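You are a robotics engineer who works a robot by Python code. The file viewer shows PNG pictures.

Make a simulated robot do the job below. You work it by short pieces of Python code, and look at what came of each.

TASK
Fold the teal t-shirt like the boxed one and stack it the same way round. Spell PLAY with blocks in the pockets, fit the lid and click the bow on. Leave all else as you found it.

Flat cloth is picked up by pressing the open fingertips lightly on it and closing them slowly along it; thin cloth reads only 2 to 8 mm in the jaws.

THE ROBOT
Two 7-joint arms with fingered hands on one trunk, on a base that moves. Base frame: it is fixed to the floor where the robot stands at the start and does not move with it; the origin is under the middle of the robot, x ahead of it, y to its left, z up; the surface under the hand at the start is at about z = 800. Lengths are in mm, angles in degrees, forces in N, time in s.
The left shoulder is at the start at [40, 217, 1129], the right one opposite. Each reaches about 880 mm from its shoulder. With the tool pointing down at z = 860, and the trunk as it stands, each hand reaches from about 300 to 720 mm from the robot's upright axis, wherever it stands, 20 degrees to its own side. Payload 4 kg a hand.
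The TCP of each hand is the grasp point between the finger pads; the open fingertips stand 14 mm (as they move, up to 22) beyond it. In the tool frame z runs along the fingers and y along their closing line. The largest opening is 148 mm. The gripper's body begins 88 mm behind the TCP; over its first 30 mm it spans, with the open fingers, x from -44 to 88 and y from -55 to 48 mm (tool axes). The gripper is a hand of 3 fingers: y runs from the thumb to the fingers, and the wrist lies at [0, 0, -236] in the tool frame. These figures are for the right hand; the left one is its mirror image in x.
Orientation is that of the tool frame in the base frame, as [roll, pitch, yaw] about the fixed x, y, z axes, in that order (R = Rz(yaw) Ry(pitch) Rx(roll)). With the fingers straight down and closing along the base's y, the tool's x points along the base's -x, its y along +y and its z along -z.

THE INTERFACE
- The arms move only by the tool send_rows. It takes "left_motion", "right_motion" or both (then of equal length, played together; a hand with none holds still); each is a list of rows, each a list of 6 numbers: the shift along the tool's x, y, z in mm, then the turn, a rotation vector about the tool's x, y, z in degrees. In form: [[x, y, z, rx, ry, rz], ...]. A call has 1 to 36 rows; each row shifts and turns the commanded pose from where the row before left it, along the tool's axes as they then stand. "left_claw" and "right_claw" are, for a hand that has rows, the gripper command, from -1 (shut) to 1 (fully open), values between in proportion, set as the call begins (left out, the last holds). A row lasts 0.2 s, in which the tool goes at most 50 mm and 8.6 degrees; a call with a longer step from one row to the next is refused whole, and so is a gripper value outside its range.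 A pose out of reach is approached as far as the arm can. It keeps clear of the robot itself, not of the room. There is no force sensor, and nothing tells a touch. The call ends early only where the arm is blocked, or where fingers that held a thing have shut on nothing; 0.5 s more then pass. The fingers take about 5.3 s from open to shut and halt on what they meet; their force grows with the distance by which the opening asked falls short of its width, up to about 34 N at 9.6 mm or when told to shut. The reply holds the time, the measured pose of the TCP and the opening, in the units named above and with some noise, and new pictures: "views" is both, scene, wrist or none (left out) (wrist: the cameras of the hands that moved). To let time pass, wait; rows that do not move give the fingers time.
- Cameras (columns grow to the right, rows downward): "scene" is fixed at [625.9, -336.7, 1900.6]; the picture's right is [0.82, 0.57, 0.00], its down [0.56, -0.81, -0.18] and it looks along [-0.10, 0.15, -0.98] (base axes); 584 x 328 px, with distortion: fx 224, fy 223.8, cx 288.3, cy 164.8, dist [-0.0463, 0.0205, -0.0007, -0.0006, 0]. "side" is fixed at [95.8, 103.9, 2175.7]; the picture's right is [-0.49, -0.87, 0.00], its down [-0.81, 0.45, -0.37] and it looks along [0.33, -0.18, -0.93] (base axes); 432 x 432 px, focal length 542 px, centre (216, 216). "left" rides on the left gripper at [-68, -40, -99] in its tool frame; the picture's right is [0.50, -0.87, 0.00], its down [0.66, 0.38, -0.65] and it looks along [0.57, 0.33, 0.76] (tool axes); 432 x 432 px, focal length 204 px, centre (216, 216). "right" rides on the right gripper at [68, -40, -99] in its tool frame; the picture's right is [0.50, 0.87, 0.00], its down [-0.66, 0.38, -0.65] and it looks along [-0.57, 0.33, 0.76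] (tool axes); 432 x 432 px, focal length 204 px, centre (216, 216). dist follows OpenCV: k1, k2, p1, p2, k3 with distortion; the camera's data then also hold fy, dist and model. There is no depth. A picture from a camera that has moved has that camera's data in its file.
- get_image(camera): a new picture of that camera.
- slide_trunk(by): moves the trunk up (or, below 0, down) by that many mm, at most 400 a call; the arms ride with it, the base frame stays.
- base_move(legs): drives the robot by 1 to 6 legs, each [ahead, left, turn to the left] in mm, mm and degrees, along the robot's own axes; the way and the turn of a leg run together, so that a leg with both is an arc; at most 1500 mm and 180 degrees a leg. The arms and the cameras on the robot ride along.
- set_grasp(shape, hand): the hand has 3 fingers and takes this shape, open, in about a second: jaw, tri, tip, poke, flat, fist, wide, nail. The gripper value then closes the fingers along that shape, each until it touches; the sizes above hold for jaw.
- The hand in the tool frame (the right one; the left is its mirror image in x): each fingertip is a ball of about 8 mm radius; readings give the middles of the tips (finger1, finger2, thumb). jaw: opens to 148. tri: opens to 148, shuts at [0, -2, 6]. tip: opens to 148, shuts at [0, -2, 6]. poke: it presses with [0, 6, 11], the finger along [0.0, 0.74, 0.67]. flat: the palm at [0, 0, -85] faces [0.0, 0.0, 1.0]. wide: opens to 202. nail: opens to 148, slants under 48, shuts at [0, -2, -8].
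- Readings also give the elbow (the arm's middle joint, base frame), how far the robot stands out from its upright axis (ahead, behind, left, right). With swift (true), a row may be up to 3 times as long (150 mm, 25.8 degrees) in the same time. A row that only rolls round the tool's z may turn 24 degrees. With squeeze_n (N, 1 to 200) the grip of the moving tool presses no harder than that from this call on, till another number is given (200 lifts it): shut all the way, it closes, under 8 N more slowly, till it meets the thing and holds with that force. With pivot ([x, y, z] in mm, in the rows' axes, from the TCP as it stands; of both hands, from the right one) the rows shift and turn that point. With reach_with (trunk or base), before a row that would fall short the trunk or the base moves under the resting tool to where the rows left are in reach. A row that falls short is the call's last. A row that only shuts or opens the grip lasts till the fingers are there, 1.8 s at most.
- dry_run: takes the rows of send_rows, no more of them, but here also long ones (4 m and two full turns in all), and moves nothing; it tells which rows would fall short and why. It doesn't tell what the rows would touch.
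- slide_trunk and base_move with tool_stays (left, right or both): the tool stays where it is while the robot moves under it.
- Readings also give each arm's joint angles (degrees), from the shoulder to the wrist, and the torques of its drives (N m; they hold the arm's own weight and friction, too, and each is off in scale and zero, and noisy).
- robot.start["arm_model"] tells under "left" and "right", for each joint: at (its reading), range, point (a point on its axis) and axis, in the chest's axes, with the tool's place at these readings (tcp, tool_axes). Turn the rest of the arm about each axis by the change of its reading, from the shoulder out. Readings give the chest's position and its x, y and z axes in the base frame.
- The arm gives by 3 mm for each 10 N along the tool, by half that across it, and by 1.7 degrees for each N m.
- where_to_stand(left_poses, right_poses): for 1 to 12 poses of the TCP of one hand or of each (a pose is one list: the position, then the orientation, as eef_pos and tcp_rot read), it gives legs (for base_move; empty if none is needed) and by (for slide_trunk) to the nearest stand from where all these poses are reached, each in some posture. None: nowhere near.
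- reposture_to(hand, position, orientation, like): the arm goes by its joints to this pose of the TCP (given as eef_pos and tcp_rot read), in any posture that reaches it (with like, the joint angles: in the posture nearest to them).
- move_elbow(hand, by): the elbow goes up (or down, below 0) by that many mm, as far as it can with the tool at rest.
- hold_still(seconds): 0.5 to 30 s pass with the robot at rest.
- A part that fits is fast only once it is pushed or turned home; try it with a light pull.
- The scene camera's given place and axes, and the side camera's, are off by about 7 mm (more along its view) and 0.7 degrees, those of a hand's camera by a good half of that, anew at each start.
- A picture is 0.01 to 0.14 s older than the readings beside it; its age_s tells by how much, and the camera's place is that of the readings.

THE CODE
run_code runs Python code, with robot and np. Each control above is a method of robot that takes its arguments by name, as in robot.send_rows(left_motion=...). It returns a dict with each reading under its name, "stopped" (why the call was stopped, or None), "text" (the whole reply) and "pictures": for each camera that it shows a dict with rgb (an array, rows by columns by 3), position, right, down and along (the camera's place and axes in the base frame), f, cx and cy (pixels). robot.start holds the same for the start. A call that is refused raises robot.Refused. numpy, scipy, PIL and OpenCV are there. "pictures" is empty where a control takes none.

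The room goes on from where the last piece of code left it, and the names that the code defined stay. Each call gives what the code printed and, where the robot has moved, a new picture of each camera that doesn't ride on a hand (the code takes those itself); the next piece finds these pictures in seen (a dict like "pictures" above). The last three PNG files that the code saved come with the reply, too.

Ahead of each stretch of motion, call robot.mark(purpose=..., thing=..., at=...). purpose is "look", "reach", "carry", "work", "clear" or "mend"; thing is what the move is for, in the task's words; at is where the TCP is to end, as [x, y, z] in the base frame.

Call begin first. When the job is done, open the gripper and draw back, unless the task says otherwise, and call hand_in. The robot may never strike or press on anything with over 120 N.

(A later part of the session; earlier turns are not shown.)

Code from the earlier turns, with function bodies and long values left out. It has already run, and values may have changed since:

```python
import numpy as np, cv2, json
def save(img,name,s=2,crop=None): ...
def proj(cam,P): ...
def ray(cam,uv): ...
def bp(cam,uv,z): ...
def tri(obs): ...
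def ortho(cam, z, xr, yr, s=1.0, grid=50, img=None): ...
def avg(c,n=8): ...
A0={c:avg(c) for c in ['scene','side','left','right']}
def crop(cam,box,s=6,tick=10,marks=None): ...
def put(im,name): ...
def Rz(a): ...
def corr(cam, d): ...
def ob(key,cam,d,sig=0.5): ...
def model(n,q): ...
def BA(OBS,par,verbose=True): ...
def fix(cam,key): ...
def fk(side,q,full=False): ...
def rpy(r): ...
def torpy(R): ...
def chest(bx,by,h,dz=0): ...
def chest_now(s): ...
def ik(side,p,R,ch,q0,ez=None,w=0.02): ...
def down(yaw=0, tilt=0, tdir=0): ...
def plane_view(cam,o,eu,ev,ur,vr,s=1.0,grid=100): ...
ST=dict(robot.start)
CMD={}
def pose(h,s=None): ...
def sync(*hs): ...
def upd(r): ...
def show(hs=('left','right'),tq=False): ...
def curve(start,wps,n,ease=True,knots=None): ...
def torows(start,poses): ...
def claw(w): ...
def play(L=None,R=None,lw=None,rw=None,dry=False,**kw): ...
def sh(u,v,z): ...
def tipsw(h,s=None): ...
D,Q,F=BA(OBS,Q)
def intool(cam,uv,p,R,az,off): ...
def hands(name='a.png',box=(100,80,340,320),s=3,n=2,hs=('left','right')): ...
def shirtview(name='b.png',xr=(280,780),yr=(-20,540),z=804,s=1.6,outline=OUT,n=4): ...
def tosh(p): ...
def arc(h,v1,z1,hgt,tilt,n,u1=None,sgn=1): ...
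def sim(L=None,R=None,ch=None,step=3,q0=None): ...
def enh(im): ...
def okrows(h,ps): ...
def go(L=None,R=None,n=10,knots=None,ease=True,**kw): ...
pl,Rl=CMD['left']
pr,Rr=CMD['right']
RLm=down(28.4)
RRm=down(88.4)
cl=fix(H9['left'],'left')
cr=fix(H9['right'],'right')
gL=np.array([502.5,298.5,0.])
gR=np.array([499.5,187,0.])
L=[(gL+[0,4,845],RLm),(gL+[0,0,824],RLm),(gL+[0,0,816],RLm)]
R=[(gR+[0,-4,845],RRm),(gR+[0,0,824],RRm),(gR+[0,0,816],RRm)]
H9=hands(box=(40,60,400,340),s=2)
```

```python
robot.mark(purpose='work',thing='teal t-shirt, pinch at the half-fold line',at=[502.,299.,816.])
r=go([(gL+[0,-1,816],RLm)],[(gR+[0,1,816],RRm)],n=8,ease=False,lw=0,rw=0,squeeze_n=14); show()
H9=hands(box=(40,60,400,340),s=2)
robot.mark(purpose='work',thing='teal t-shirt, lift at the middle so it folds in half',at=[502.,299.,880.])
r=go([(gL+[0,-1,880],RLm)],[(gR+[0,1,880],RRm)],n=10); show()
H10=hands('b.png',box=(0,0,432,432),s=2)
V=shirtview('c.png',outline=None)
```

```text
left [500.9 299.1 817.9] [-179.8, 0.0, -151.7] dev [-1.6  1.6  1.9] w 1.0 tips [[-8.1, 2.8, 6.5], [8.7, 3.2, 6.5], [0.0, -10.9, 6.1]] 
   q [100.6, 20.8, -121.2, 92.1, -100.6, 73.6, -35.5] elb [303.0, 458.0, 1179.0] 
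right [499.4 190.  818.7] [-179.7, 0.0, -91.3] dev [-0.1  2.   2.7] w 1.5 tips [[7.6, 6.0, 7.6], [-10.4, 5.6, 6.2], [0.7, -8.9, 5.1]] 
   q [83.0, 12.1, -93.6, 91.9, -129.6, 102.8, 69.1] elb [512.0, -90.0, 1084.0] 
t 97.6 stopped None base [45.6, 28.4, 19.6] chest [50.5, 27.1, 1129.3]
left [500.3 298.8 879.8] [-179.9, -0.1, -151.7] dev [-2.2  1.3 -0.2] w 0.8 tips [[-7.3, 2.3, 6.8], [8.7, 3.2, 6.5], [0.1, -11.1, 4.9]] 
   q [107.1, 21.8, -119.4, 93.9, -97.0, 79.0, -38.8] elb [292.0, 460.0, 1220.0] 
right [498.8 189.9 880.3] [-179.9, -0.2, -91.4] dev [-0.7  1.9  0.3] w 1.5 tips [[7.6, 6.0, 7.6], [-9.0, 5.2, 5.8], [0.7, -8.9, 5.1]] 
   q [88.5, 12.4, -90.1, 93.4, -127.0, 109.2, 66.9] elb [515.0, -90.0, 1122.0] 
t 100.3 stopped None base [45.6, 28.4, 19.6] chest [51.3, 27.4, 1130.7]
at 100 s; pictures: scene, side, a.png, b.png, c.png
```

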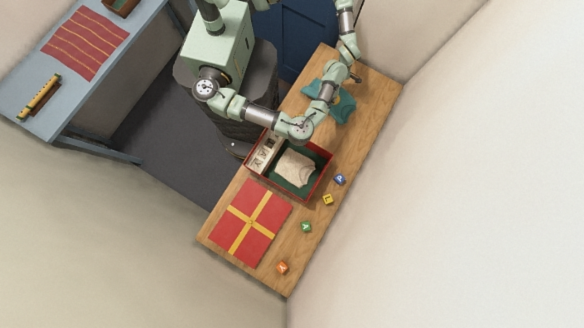

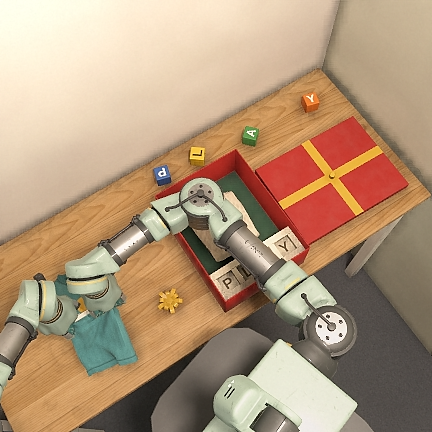

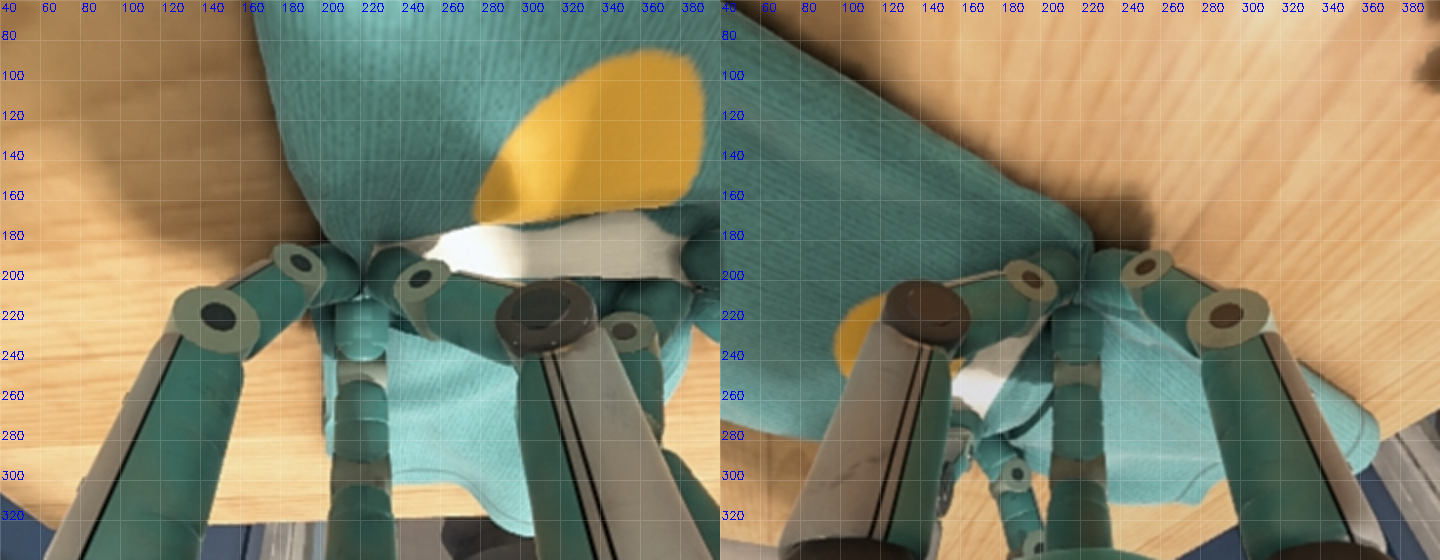

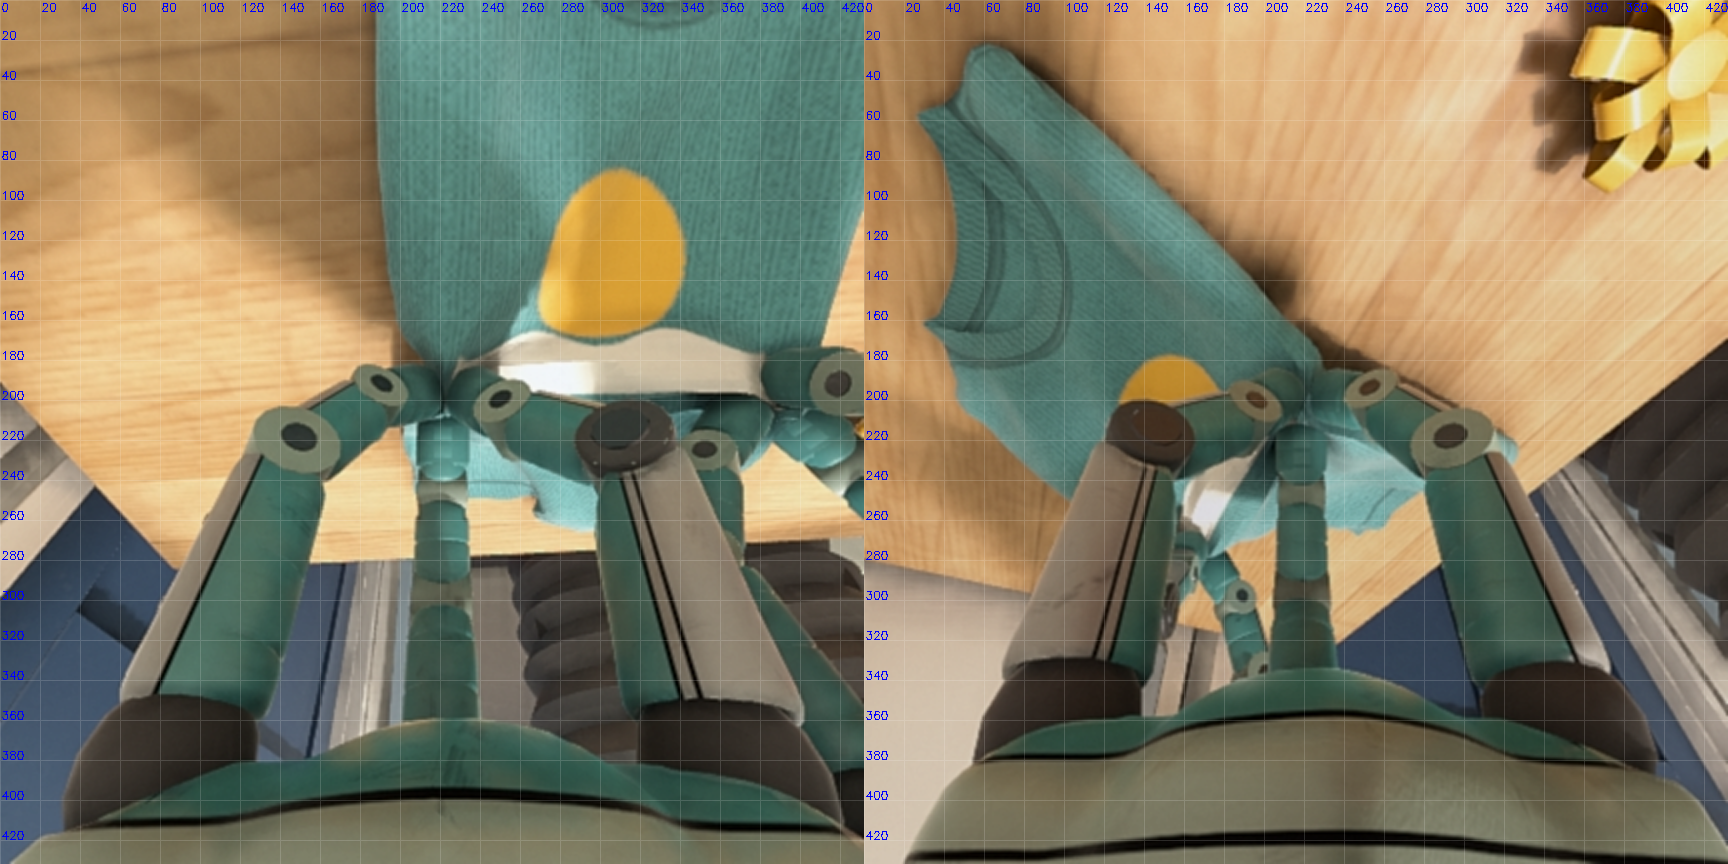

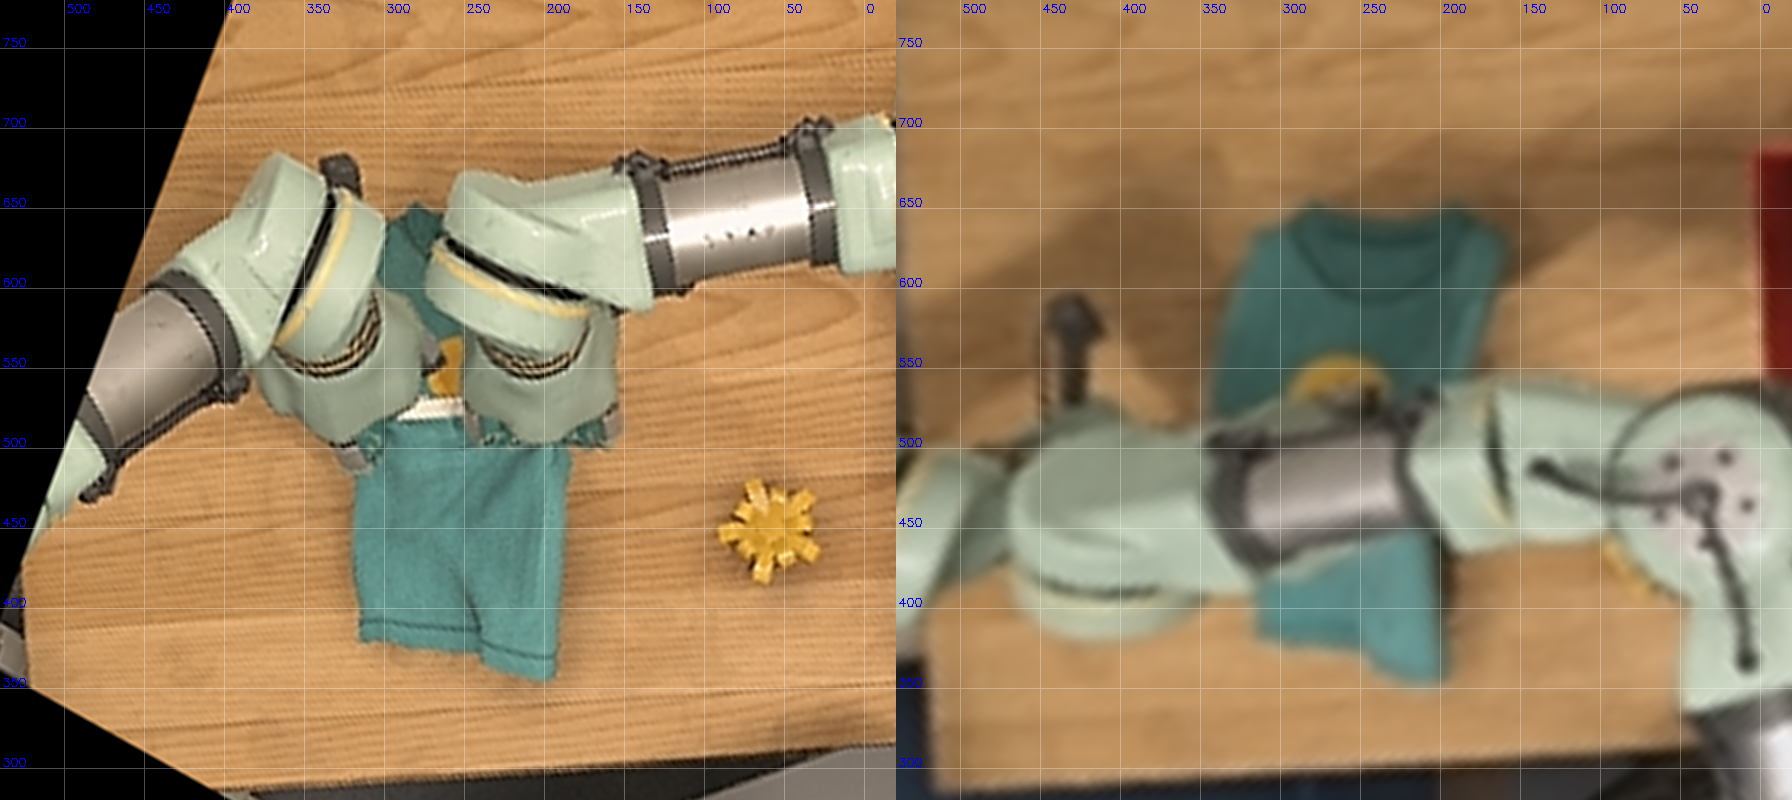

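```python
L=[(gL+[0,-1,1125],RLm)]; R=[(gR+[0,1,1125],RRm)]
q=sim(curve(CMD['left'],L,12),curve(CMD['right'],R,12),step=6);
r=go(L,R,n=14,dry=True)
def pair(c,ang,half=54.5,extra=0):
    c=np.array(c,float); n=Rz(ang)@[0,1,0]
    return (c+half*n,down(30+ang)),(c-half*n,down(90+ang))
for base in [(70,-20,-12),(70,-100,0),(80,-150,3),(75,-60,-8)]:
    print(base); ch=chest(*base); qq=dict(q)
    for c in [(560,-160,1125),(655,-153,1000),(486,-164,842)]:
        a,b=pair(c,3.8)
        for h,t in(('left',a),('right',b)):
            qq[h],e,pts=ik(h,t[0],t[1],ch,qq[h]); print(' ',h,c,np.round(qq[h]),round(e,1),np.round(pts[3]))
```

```text
5 left [ 502.  298. 1002.] [ 119.   21. -117.   89.  -89.   92.  -50.] 0.0 elb [ 273.  448. 1288.] wr [ 502.  298. 1238.]
5 right [ 500.  188. 1002.] [ 101.   12.  -86.   90. -119.  118.   60.] 0.0 elb [ 508.  -89. 1204.] wr [ 499.  188. 1238.]
11 left [ 502.  298. 1125.] [ 130.   17. -117.   77.  -85.  107.  -66.] 0.0 elb [ 250.  417. 1349.] wr [ 502.  297. 1361.]
11 right [ 500.  188. 1125.] [ 115.    9.  -86.   77. -113.  128.   47.] 0.0 elb [ 477.  -81. 1290.] wr [ 499.  188. 1361.]
DRY every row is in reach
left fingertips at the last pose, as now bent (base frame): [[505.0, 306.0, 1117.0], [491.0, 299.0, 1117.0], [505.0, 290.0, 1119.0]]
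right fingertips at the last pose, as now bent (base frame): [[492.0, 183.0, 1118.0], [494.0, 199.0, 1119.0], [507.0, 190.0, 1119.0]]
(70, -20, -12)
  left (560, -160, 1125) [ 130.    8. -114.   76.  -80.  105.  -19.] 0.0 [ 439.  148. 1357.]
  right (560, -160, 1125) [ 118.   18.  -95.   74. -109.  126.   -3.] 0.0 [ 355. -388. 1296.]
  left (655, -153, 1000) [ 114.    6. -119.   63.  -85.   96.  -26.] 0.0 [ 489.  126. 1267.]
  right (655, -153, 1000) [ 103.    7.  -98.   52. -113.  114.   -9.] 0.0 [ 409. -331. 1212.]
  left (486, -164, 842) [ 101.   10. -114.  105. -107.   79.   25.] 0.0 [ 514.  146. 1186.]
  right (486, -164, 842) [  84.   30.  -92.  109. -129.  105.   30.] 0.0 [ 354. -462. 1097.]
(70, -100, 0)
  left (560, -160, 1125) [ 130.    5. -112.   75.  -80.  105.  -29.] 0.0 [ 398.  124. 1356.]
  right (560, -160, 1125) [ 118.   25.  -92.   85. -110.  127.   13.] 0.0 [ 414. -440. 1292.]
  left (655, -153, 1000) [ 113.    1. -118.   58.  -85.   97.  -37.] 0.0 [ 451.   94. 1261.]
  right (655, -153, 1000) [ 104.   18.  -96.   68. -115.  114.    8.] 0.0 [ 457. -400. 1212.]
  left (486, -164, 842) [ 100.    9. -112.  106. -108.   80.   15.] 0.0 [ 471.  149. 1182.]
  right (486, -164, 842) [  83.   33.  -92.  117. -131.  106.   46.] 0.0 [ 430. -491. 1092.]
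(80, -150, 3)
  left (560, -160, 1125) [ 131.   10. -112.   80.  -81.  104.  -31.] 0.0 [ 389.  118. 1359.]
  right (560, -160, 1125) [ 118.   22.  -90.   87. -110.  127.   21.] 0.0 [ 446. -458. 1292.]
  left (655, -153, 1000) [ 114.    5. -118.   64.  -85.   96.  -37.] 0.0 [ 447.   89. 1268.]
  right (655, -153, 1000) [ 103.   17.  -95.   71. -115.  115.   15.] 0.0 [ 483. -424. 1211.]
  left (486, -164, 842) [ 100.   14. -113.  112. -110.   80.   13.] 0.0 [ 462.  148. 1183.]
  right (486, -164, 842) [  83.   29.  -91.  118. -132.  108.   54.] 0.0 [ 470. -497. 1087.]
(75, -60, -8)
  left (560, -160, 1125) [ 131.   10. -113.   79.  -80.  104.  -21.] 0.0 [ 430.  143. 1359.]
  right (560, -160, 1125) [ 118.   20.  -93.   79. -109.  126.    5.] 0.0 [ 382. -416. 1295.]
  left (655, -153, 1000) [ 115.    7. -119.   66.  -85.   95.  -27.] 0.0 [ 482.  121. 1271.]
  right (655, -153, 1000) [ 104.   11.  -97.   60. -114.  114.   -0.] 0.0 [ 431. -367. 1213.]
  left (486, -164, 842) [ 101.   12. -113.  109. -109.   79.   24.] 0.0 [ 507.  147. 1186.]
  right (486, -164, 842) [  84.   30.  -92.  113. -130.  106.   38.] 0.0 [ 390. -479. 1094.]
at 100 s; pictures: scene, side
```

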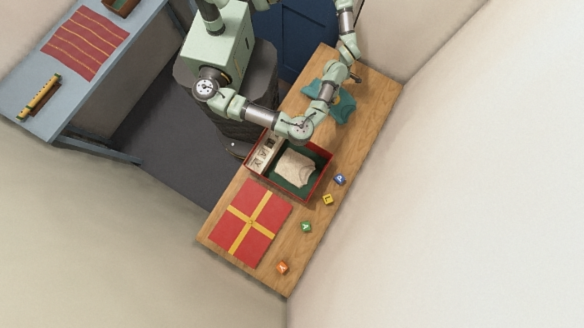

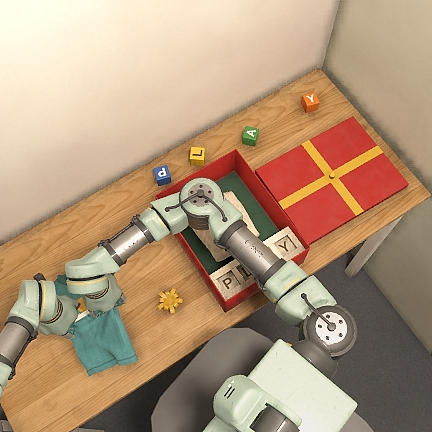

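```python
robot.mark(purpose='carry',thing='teal t-shirt',at=[502.,298.,1125.])
r=go(L,R,n=20); show()
H10=hands('b.png',box=(0,0,432,432),s=2)
V={k:fix(avg(k,4),k) for k in ['side','scene']}
put(np.hstack([crop(V['side'],(0,210,150,390),5,20),crop(V['scene'],(290,40,402,175),7,20)[:900]]),'a.png')
```

```text
left [ 500.4  299.7 1124.7] [-179.9, -0.1, -151.6] dev [-2.1  2.2 -0.3] w 0.8 tips [[-7.3, 2.3, 6.8], [8.7, 3.2, 6.5], [0.1, -11.1, 4.9]] 
   q [130.2, 18.5, -115.7, 78.4, -85.4, 107.6, -64.9] elb [244.0, 421.0, 1351.0] 
right [ 498.6  190.2 1125.3] [-179.9, -0.2, -91.4] dev [-0.9  2.2  0.3] w 1.5 tips [[7.6, 6.0, 7.6], [-9.0, 5.2, 5.8], [0.7, -8.9, 5.1]] 
   q [116.6, 8.9, -87.3, 77.9, -110.9, 127.2, 47.8] elb [473.0, -82.0, 1296.0] 
t 105.0 stopped None base [45.6, 28.4, 19.6] chest [51.2, 27.3, 1130.7]
at 106 s; pictures: scene, side, b.png, a.png
```

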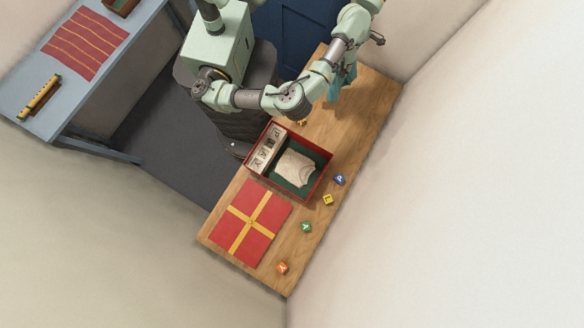

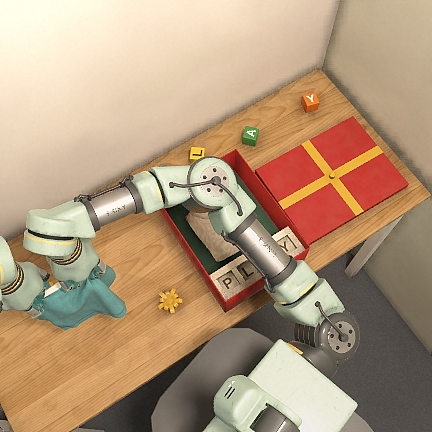

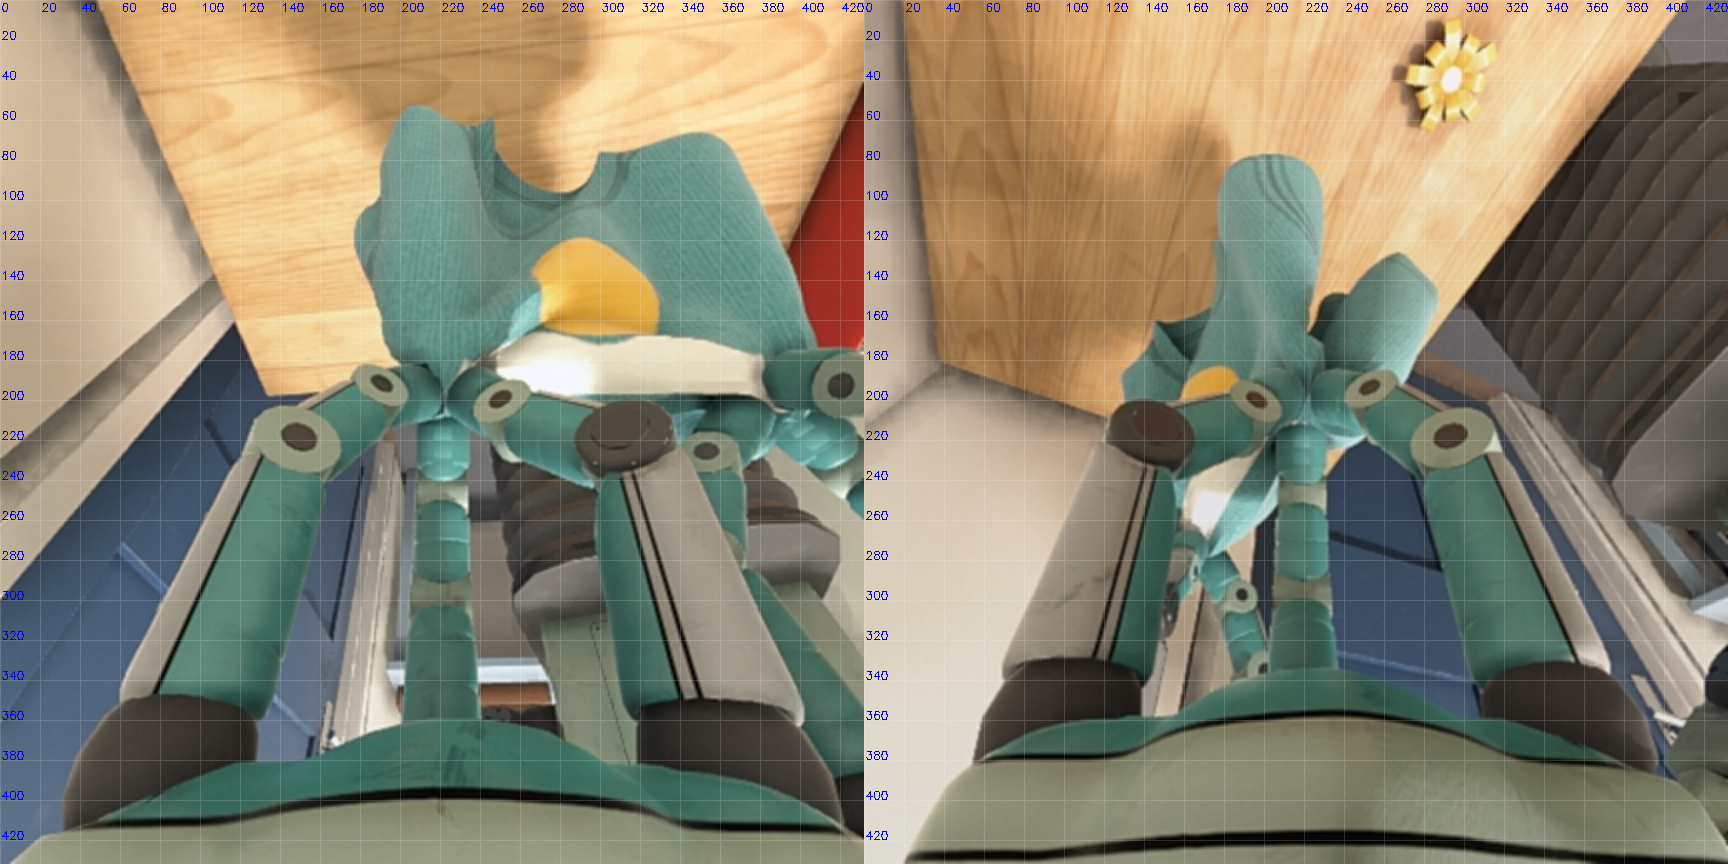

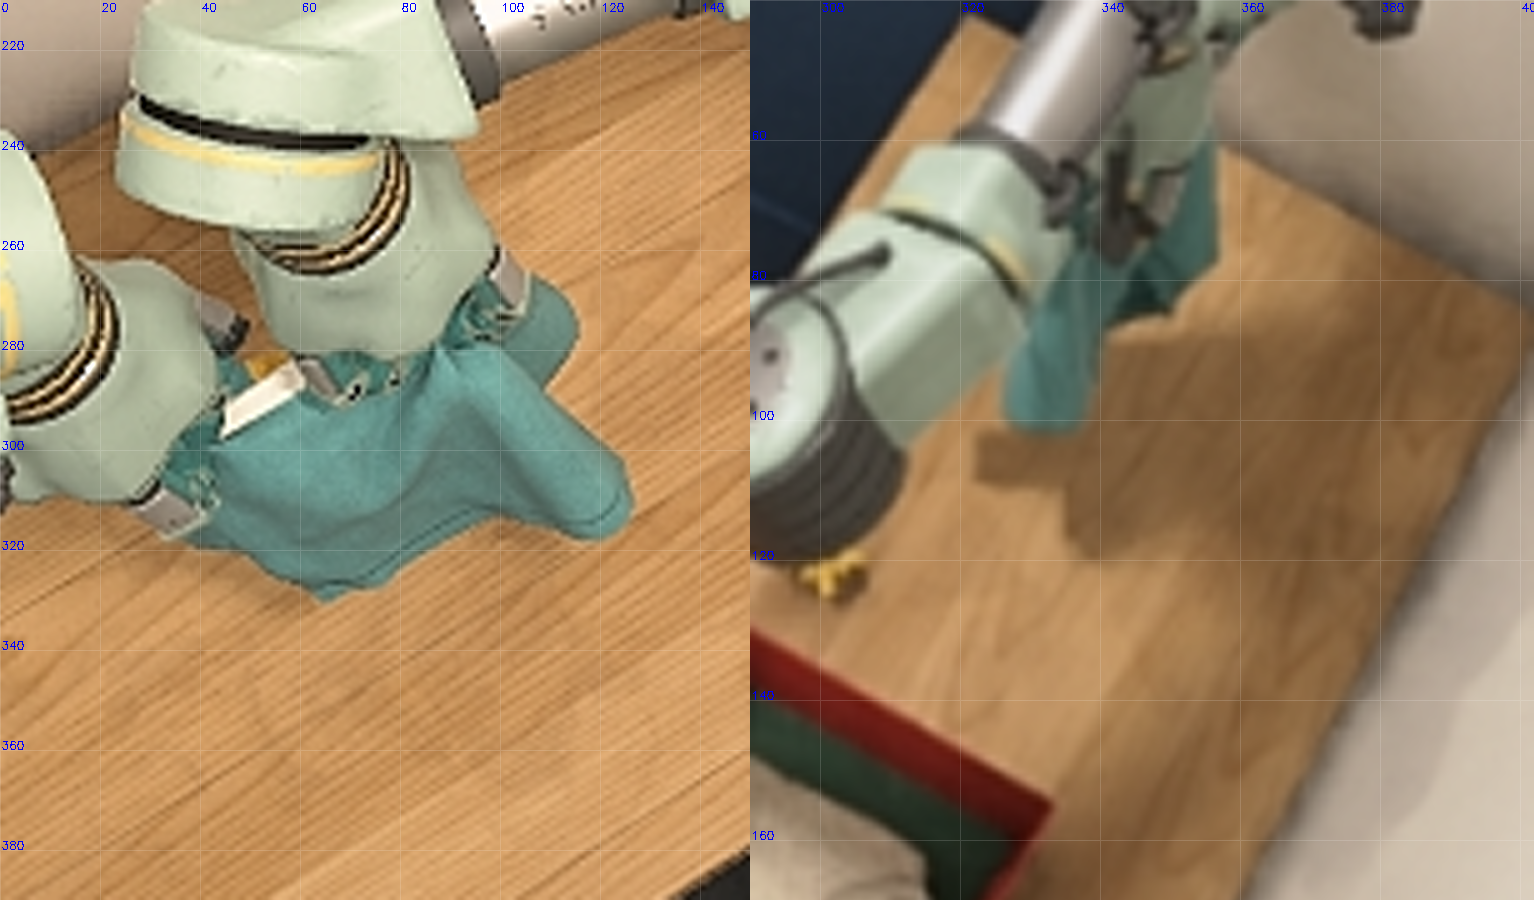

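```python
cl=fix(H10['left'],'left'); cr=fix(H10['right'],'right')
def onsph(cam,uv,c,rad):
    o,d=ray(cam,uv); b=d@(o-c); disc=b*b-((o-c)@(o-c)-rad**2)
    return np.round(o+d*(-b+np.sqrt(max(disc,0))))
pl=pose('left')[0]; pr=pose('right')[0]
for n,uv,c,rad in [('shL',(208,53),pl,158),('neckL',(247,59.5),pl,172),('neckR',(299,76),pr,176),('shR',(352,66),pr,162),('neckmid',(280,97),(pl+pr)/2,165)]: print(n,onsph(cl,uv,c,rad))
for n,uv,c,rad in [('shR',(205,77),pr,162),('hemR',(268,126),pr,163),('hemR2',(287,147),pr,163)]: print('R',n,onsph(cr,uv,c,rad))
for n,uv,c,rad in [('hemR',(120,318),pr,160),('hem',(98,313),pr,155),('hem',(65,330),pl,150),('shR',(115,276),pr,162)]: print('S',n,onsph(V['side'],uv,c,rad))
print(tri([(cr,(205,77)),(V['scene'],(332,102))]),tri([(cr,(280,138)),(V['side'],(125,313))]))
```

```text
shL [572. 308. 984.]
neckL [565. 270. 968.]
neckR [549. 212. 958.]
shR [557. 168. 976.]
neckmid [530. 230. 964.]
R shR [537. 148. 974.]
R hemR [449. 155. 974.]
R hemR2 [418. 161. 987.]
S hemR [422. 177. 985.]
S hem [458. 215. 978.]
S hem [459. 294. 981.]
S shR [520. 146. 971.]
(array([539.9464362 , 147.59969371, 981.79899687]), [3.3, 3.3]) (array([428.79039953, 160.74046836, 976.91035333]), [2.4, 2.4])
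at 106 s; pictures: none, as the robot has not moved
```

```python
def leg_to(x,y,h):
    bx,by,bh=ST['robot x, y, heading']; th=h-bh
    d=Rz(-(bh+th/2))@[x-bx,y-by,0]; k=np.sinc(np.radians(th/2)/np.pi)
    return [float(d[0]/k),float(d[1]/k),float(th)]
c0=fix(A0['right'],'right'); c1=fix(A0['left'],'left'); zt=Q['zt']+Q['pz']
def tobox(p): return Rz(-Q['ba'])@(np.array(p)-[Q['bx'],Q['by'],0])
print('tray far edge',[np.round(tobox(bp(c0,uv,zt))) for uv in[(160,222),(262,257.5),(325,279)]],[np.round(tobox(bp(c1,uv,zt))) for uv in[(309,88.5),(430,12)]])
cl=fix(H10['left'],'left'); pL,RLc=pose('left')
print('shut knuckle',intool(cl,(149.5,218.5),pL,RLc,150,8),'distal',intool(cl,(190.5,191.5),pL,RLc,150,8))
leg=leg_to(75,-150,0); print(leg)
robot.mark(purpose='carry',thing='teal t-shirt',at=[597.,-48.,1125.])
r=upd(robot.base_move(legs=[leg])); print(r['text'][:200]); sync(); show()
```

```text
tray far edge [array([ -80., -119.,  885.]), array([-79.,  15., 885.]), array([-79., 124., 885.])] [array([-81., 113., 885.]), array([-82.,   5., 885.])]
shut knuckle (np.float64(37.5), np.float64(-37.2)) distal (np.float64(22.8), np.float64(-6.9))
[-1.401204595683933, -181.68551555406196, -19.6]
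t: 108.4
left_eef_pos: [596.0, -44.2, 1124.6]
left_tcp_rot: [-179.9, -0.1, -170.9]
left_grip_width: 1.0
left_shape: jaw
left_fingertips: [[-7.3, 2.3, 6.8], [8.7, 3.2, 6.5], [0.1, -11.1, 4.9]]
left_joi
left [ 596.   -44.2 1124.6] [-179.9, -0.1, -170.9] dev [0. 0. 0.] w 1.0 tips [[-7.3, 2.3, 6.8], [8.7, 3.2, 6.5], [0.1, -11.1, 4.9]] 
   q [130.2, 18.5, -115.7, 78.5, -85.4, 107.5, -64.8] elb [394.0, 154.0, 1351.0] 
right [ 558.3 -147.2 1125. ] [-179.9, -0.3, -110.6] dev [0. 0. 0.] w 1.5 tips [[7.6, 6.0, 7.6], [-9.0, 5.2, 5.8], [0.7, -8.9, 5.1]] 
   q [116.5, 9.0, -87.3, 78.0, -110.9, 127.2, 47.8] elb [444.0, -396.0, 1296.0] 
t 108.4 stopped None base [74.6, -154.2, 0.3] chest [82.1, -153.2, 1130.7]
at 109 s; pictures: scene, side
```

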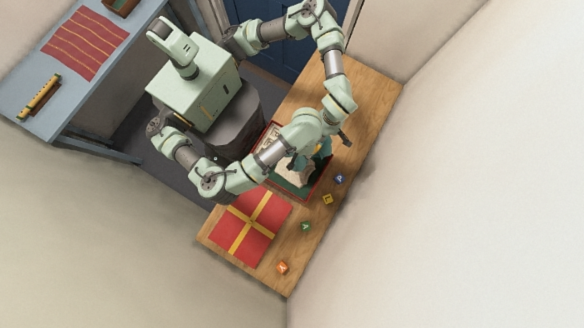

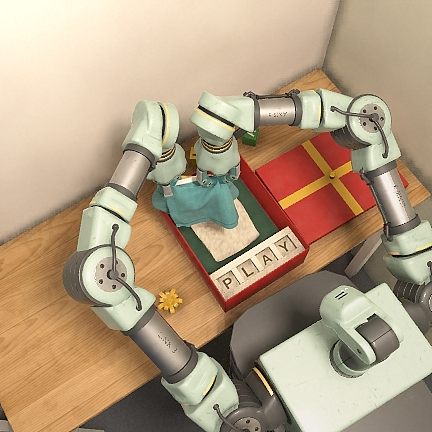

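```python
def pair(c,ang=3.8,tilt=0,half=54.8):
    c=np.array(c,float); n=Rz(ang)@[0,1,0]
    return (c+half*n,down(29.2+ang,tilt,180+ang)),(c-half*n,down(89.5+ang,tilt,180+ang))
def cl_(x,z,dv=0): return (x,-164.5+dv+(x-482)*np.tan(np.radians(3.7)),z)
def gopair(W,n,**kw):
    ps=[pair(*w) for w in W]
    return go([p[0] for p in ps],[p[1] for p in ps],n=n,**kw)
W=[((670,-135,1128),-6,16),(cl_(758,1125),3.8,32)]
ps=[pair(*w) for w in W]; sim(curve(CMD['left'],[p[0] for p in ps],10),curve(CMD['right'],[p[1] for p in ps],10),step=5)
r=gopair(W,16,knots=[0.52,1],dry=True)
if 'every row' in r['text']:
    robot.mark(purpose='carry',thing='teal t-shirt',at=[float(x) for x in cl_(758,1125)])
    r=gopair(W,16,knots=[0.52,1]); show()
    H10=hands('b.png',box=(0,0,432,432),s=2)
    V={k:fix(avg(k,4),k) for k in ['side','scene']}
    put(np.hstack([crop(V['side'],(110,90,270,270),5,20),crop(V['scene'],(270,110,382,239),7,20)[:900]]),'a.png')
```

```text
4 left [ 672.  -80. 1128.] [ 127.   13. -114.   71.  -91.   95.  -45.] 0.0 elb [ 413.  125. 1337.] wr [ 610.  -73. 1355.]
4 right [ 657. -188. 1128.] [ 117.   11.  -93.   71. -118.  116.   29.] 0.0 elb [ 445. -407. 1294.] wr [ 596. -181. 1356.]
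9 left [ 754.  -92. 1125.] [ 123.    9. -115.   66. -103.   82.  -26.] 0.0 elb [ 429.   94. 1319.] wr [ 630. -100. 1325.]
9 right [ 762. -201. 1125.] [ 111.   12.  -92.   65. -126.   97.   22.] 0.0 elb [ 458. -415. 1262.] wr [ 637. -210. 1325.]
DRY every row is in reach
left fingertips at the last pose, as now bent (base frame): [[761.0, -86.0, 1121.0], [751.0, -94.0, 1115.0], [762.0, -101.0, 1124.0]]
right fingertips at the last pose, as now bent (base frame): [[760.0, -209.0, 1116.0], [759.0, -193.0, 1117.0], [772.0, -201.0, 1125.0]]
left [ 754.6  -92.2 1124.7] [-163.2, 27.6, -142.7] dev [ 0.2 -0.2 -0.3] w 1.1 tips [[-7.3, 2.3, 6.8], [8.7, 3.2, 6.5], [0.1, -11.1, 4.9]] 
   q [123.8, 9.3, -115.3, 68.0, -103.3, 82.0, -24.7] elb [425.0, 96.0, 1324.0] 
right [ 761.6 -201.8 1124.7] [-148.2, 0.4, -86.7] dev [-0.  -0.5 -0.3] w 1.5 tips [[7.6, 6.0, 7.6], [-9.0, 5.2, 5.8], [0.7, -8.9, 5.1]] 
   q [112.2, 12.5, -92.4, 66.7, -125.3, 96.5, 23.1] elb [455.0, -419.0, 1267.0] 
t 115.0 stopped None base [74.6, -154.1, 0.3] chest [82.5, -154.5, 1130.7]
at 116 s; pictures: scene, side, b.png, a.png
```

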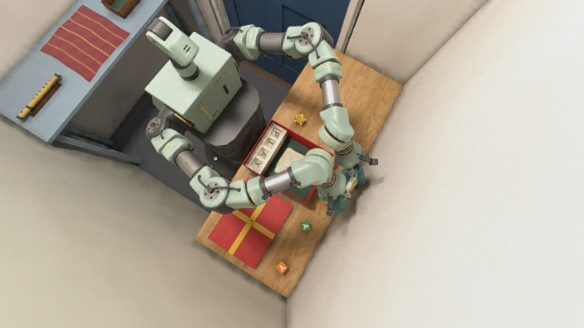

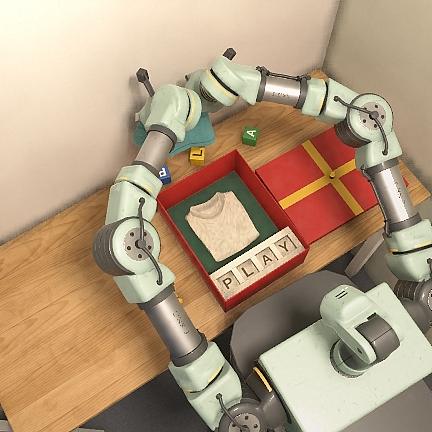

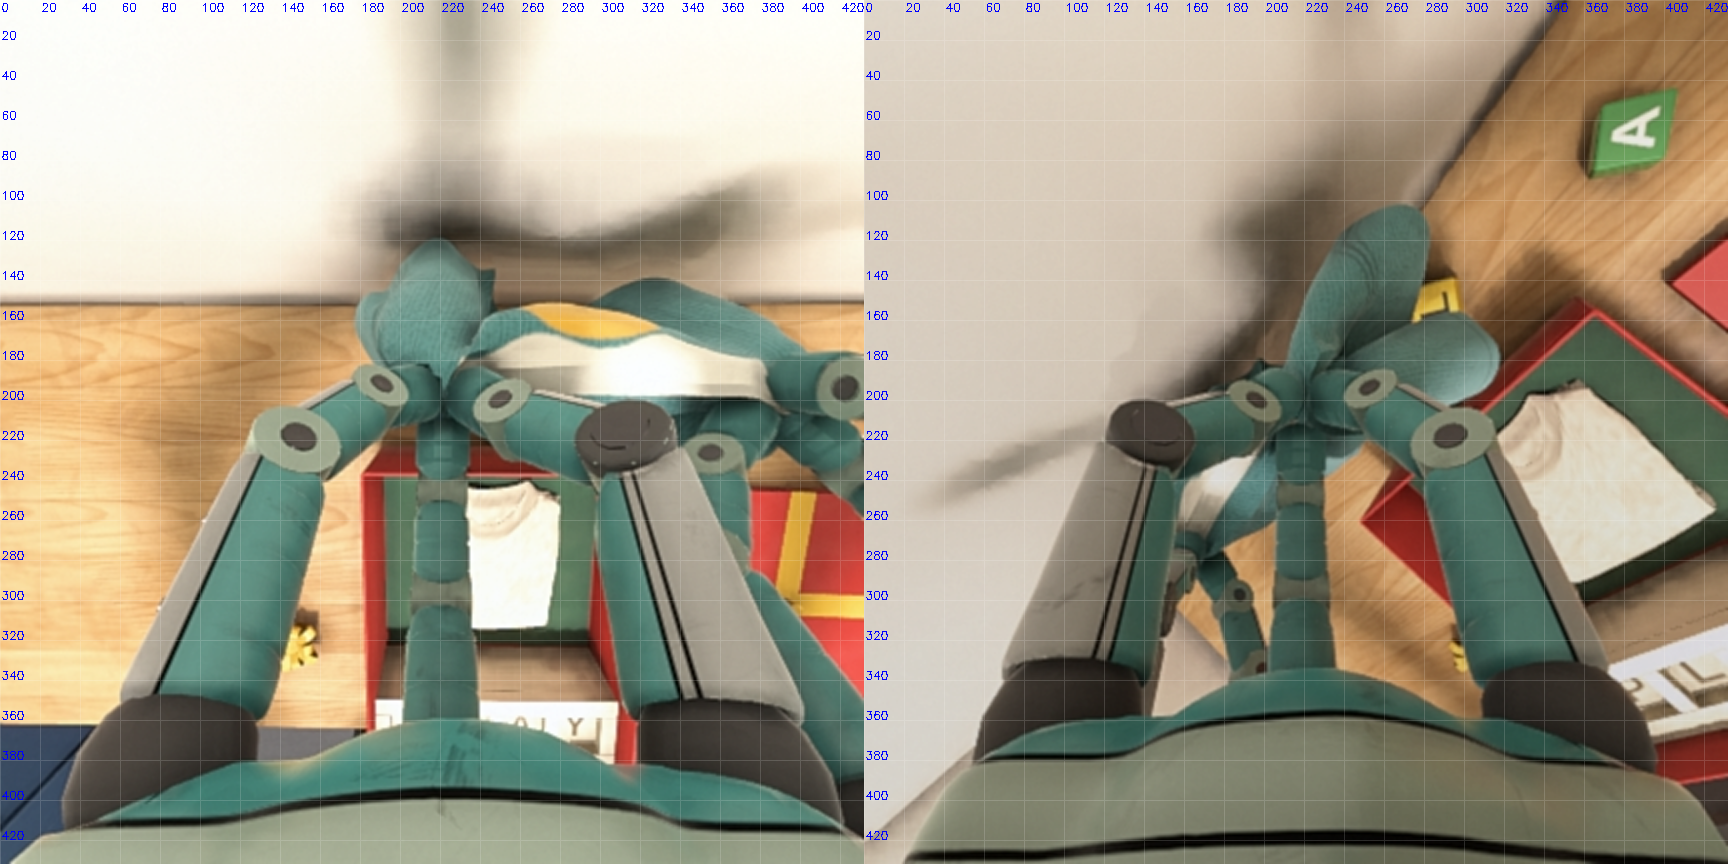

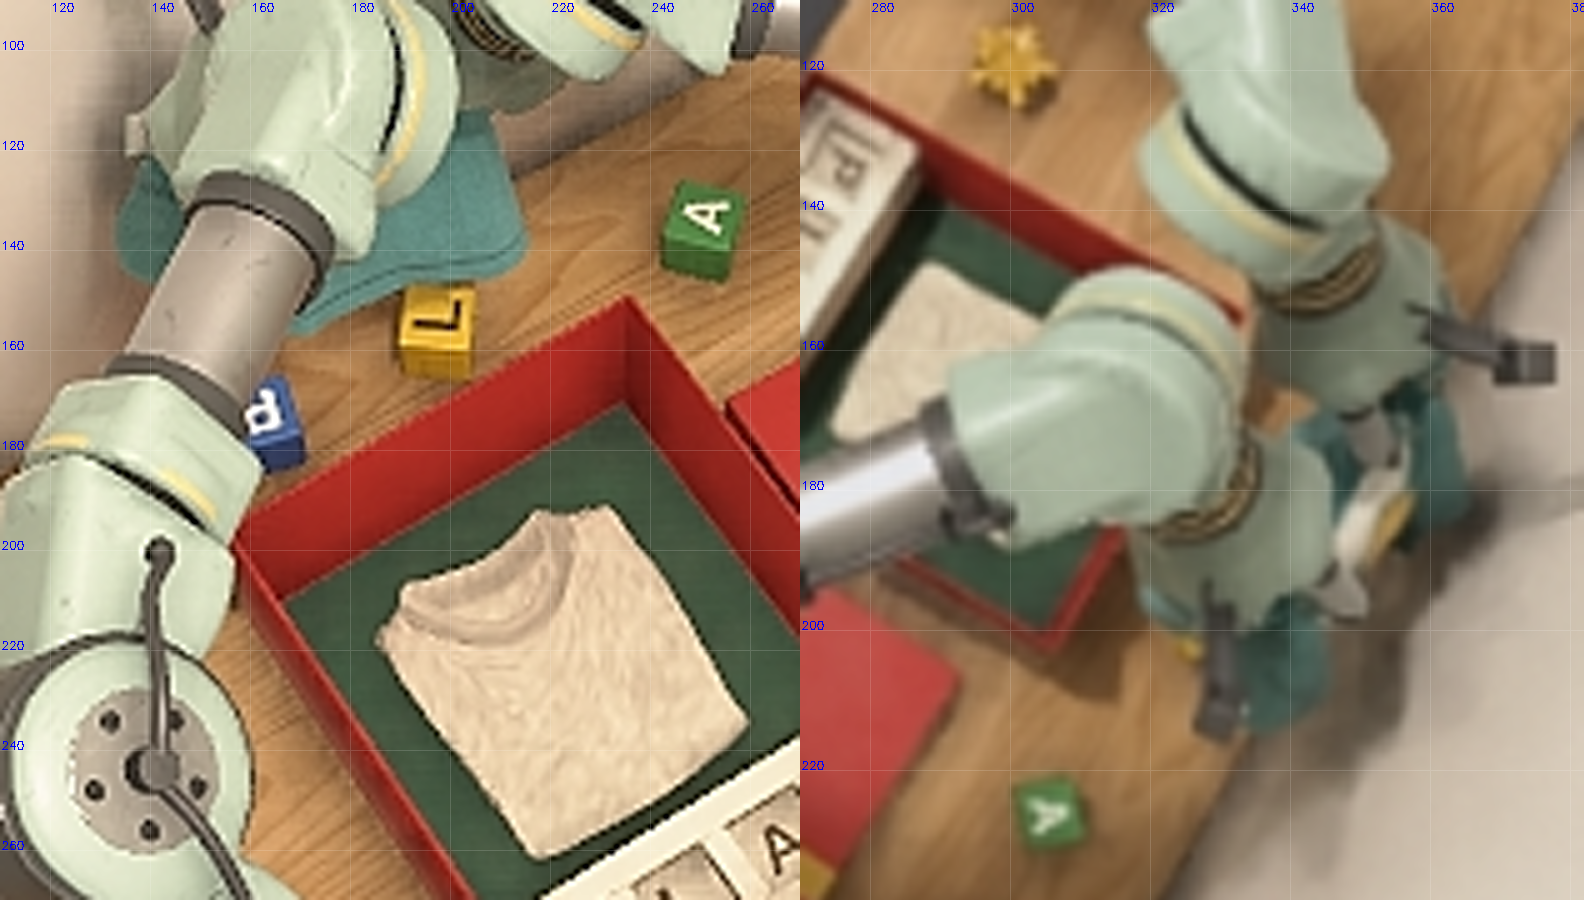

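```python
H11={k:avg(k,5) for k in ['left','right']}
pl=pose('left')[0]; pr=pose('right')[0]
print(onsph(V['side'],(168,157),pl,152),onsph(V['side'],(215,140),pr,160))
def boxpts(q=None):
    q=q or Q; return [model(n,q) for n in ['bT_fl','bT_fr','bT_nl','bT_nr','bF_fl','bF_fr','bB_fl','bB_fr','lT_fl']]+[F[n] for n in F if n.startswith('c_')]
put(crop(fix(H11['left'],'left'),(160,210,330,375),7,marks=boxpts()),'a.png')
put(crop(fix(H11['right'],'right'),(240,30,432,310),5,marks=boxpts()),'b.png')
```

```text
[ 733. -101.  975.] [ 718. -228.  973.]
at 116 s; pictures: a.png, b.png
```

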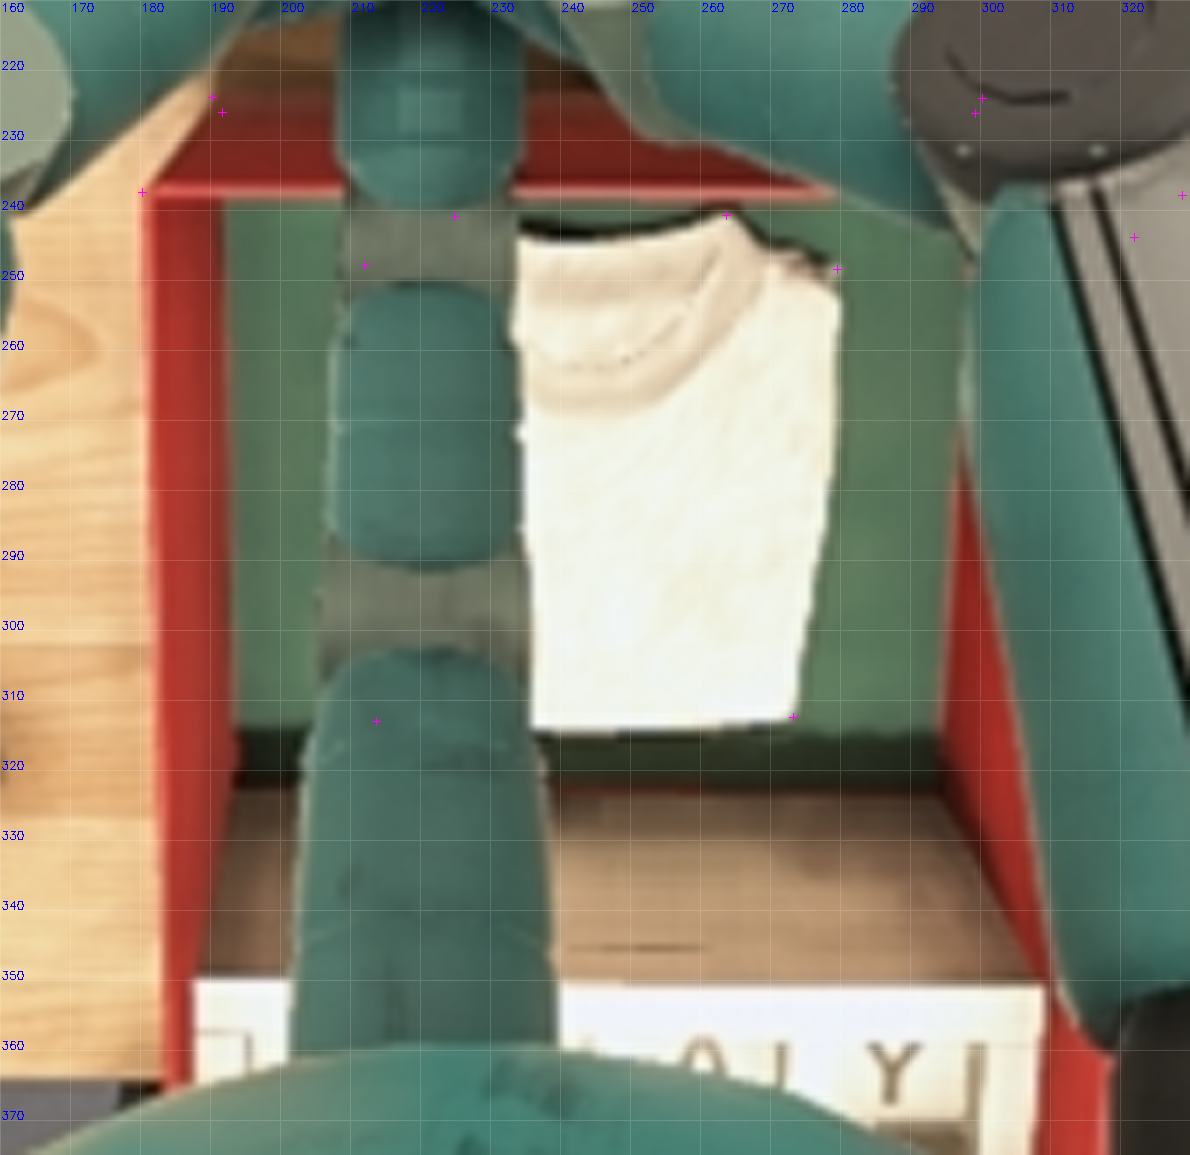

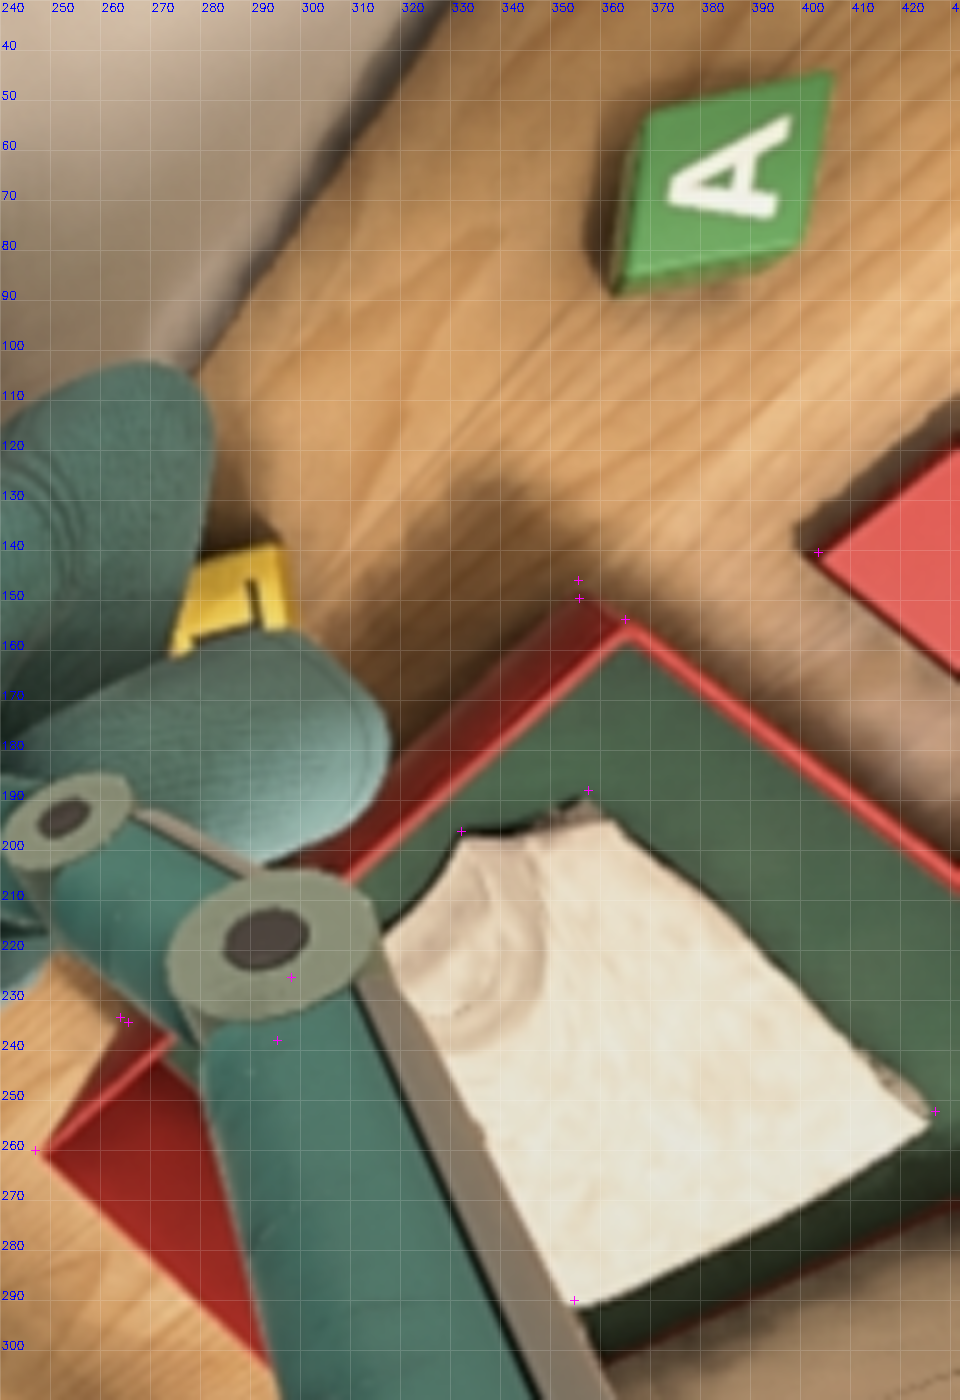

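```python
W=[(cl_(752,1070),3.8,32),(cl_(715,1030),3.8,30),(cl_(640,980,-1),3.8,22),(cl_(565,920,-1.5),3.8,10)]
r=gopair(W,24,dry=True)
if 'every row' in r['text']:
    robot.mark(purpose='carry',thing='teal t-shirt, onto the boxed shirt',at=[float(x) for x in cl_(497,846)])
    r=gopair(W,24); show()
    H10=hands('b.png',box=(0,0,432,432),s=2)
    V={k:fix(avg(k,4),k) for k in ['side','scene']}
    put(np.hstack([crop(V['side'],(130,110,290,290),5,20),crop(V['scene'],(250,110,362,239),7,20)[:900]]),'a.png')
```

```text
DRY every row is in reach
left fingertips at the last pose, as now bent (base frame): [[567.0, -100.0, 914.0], [554.0, -108.0, 911.0], [568.0, -115.0, 916.0]]
right fingertips at the last pose, as now bent (base frame): [[564.0, -223.0, 912.0], [564.0, -207.0, 913.0], [578.0, -215.0, 916.0]]
left [ 560.9 -106.   919.9] [-175.1, 8.7, -146.7] dev [-0.5 -0.  -0.1] w 1.1 tips [[-7.3, 2.3, 6.8], [8.7, 3.2, 6.5], [0.1, -11.1, 4.9]] 
   q [112.4, 16.9, -115.3, 107.4, -107.0, 78.7, 7.0] elb [450.0, 144.0, 1256.0] 
right [ 568.  -216.   919.9] [-170.1, 0.0, -86.7] dev [-0.6 -0.7 -0.1] w 1.5 tips [[7.6, 6.0, 7.6], [-9.0, 5.2, 5.8], [0.7, -8.9, 5.1]] 
   q [96.6, 24.1, -94.4, 107.9, -126.8, 102.6, 49.2] elb [462.0, -491.0, 1169.0] 
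t 121.3 stopped None base [74.6, -154.1, 0.3] chest [82.0, -154.6, 1130.6]
at 121 s; pictures: scene, side, b.png, a.png
```

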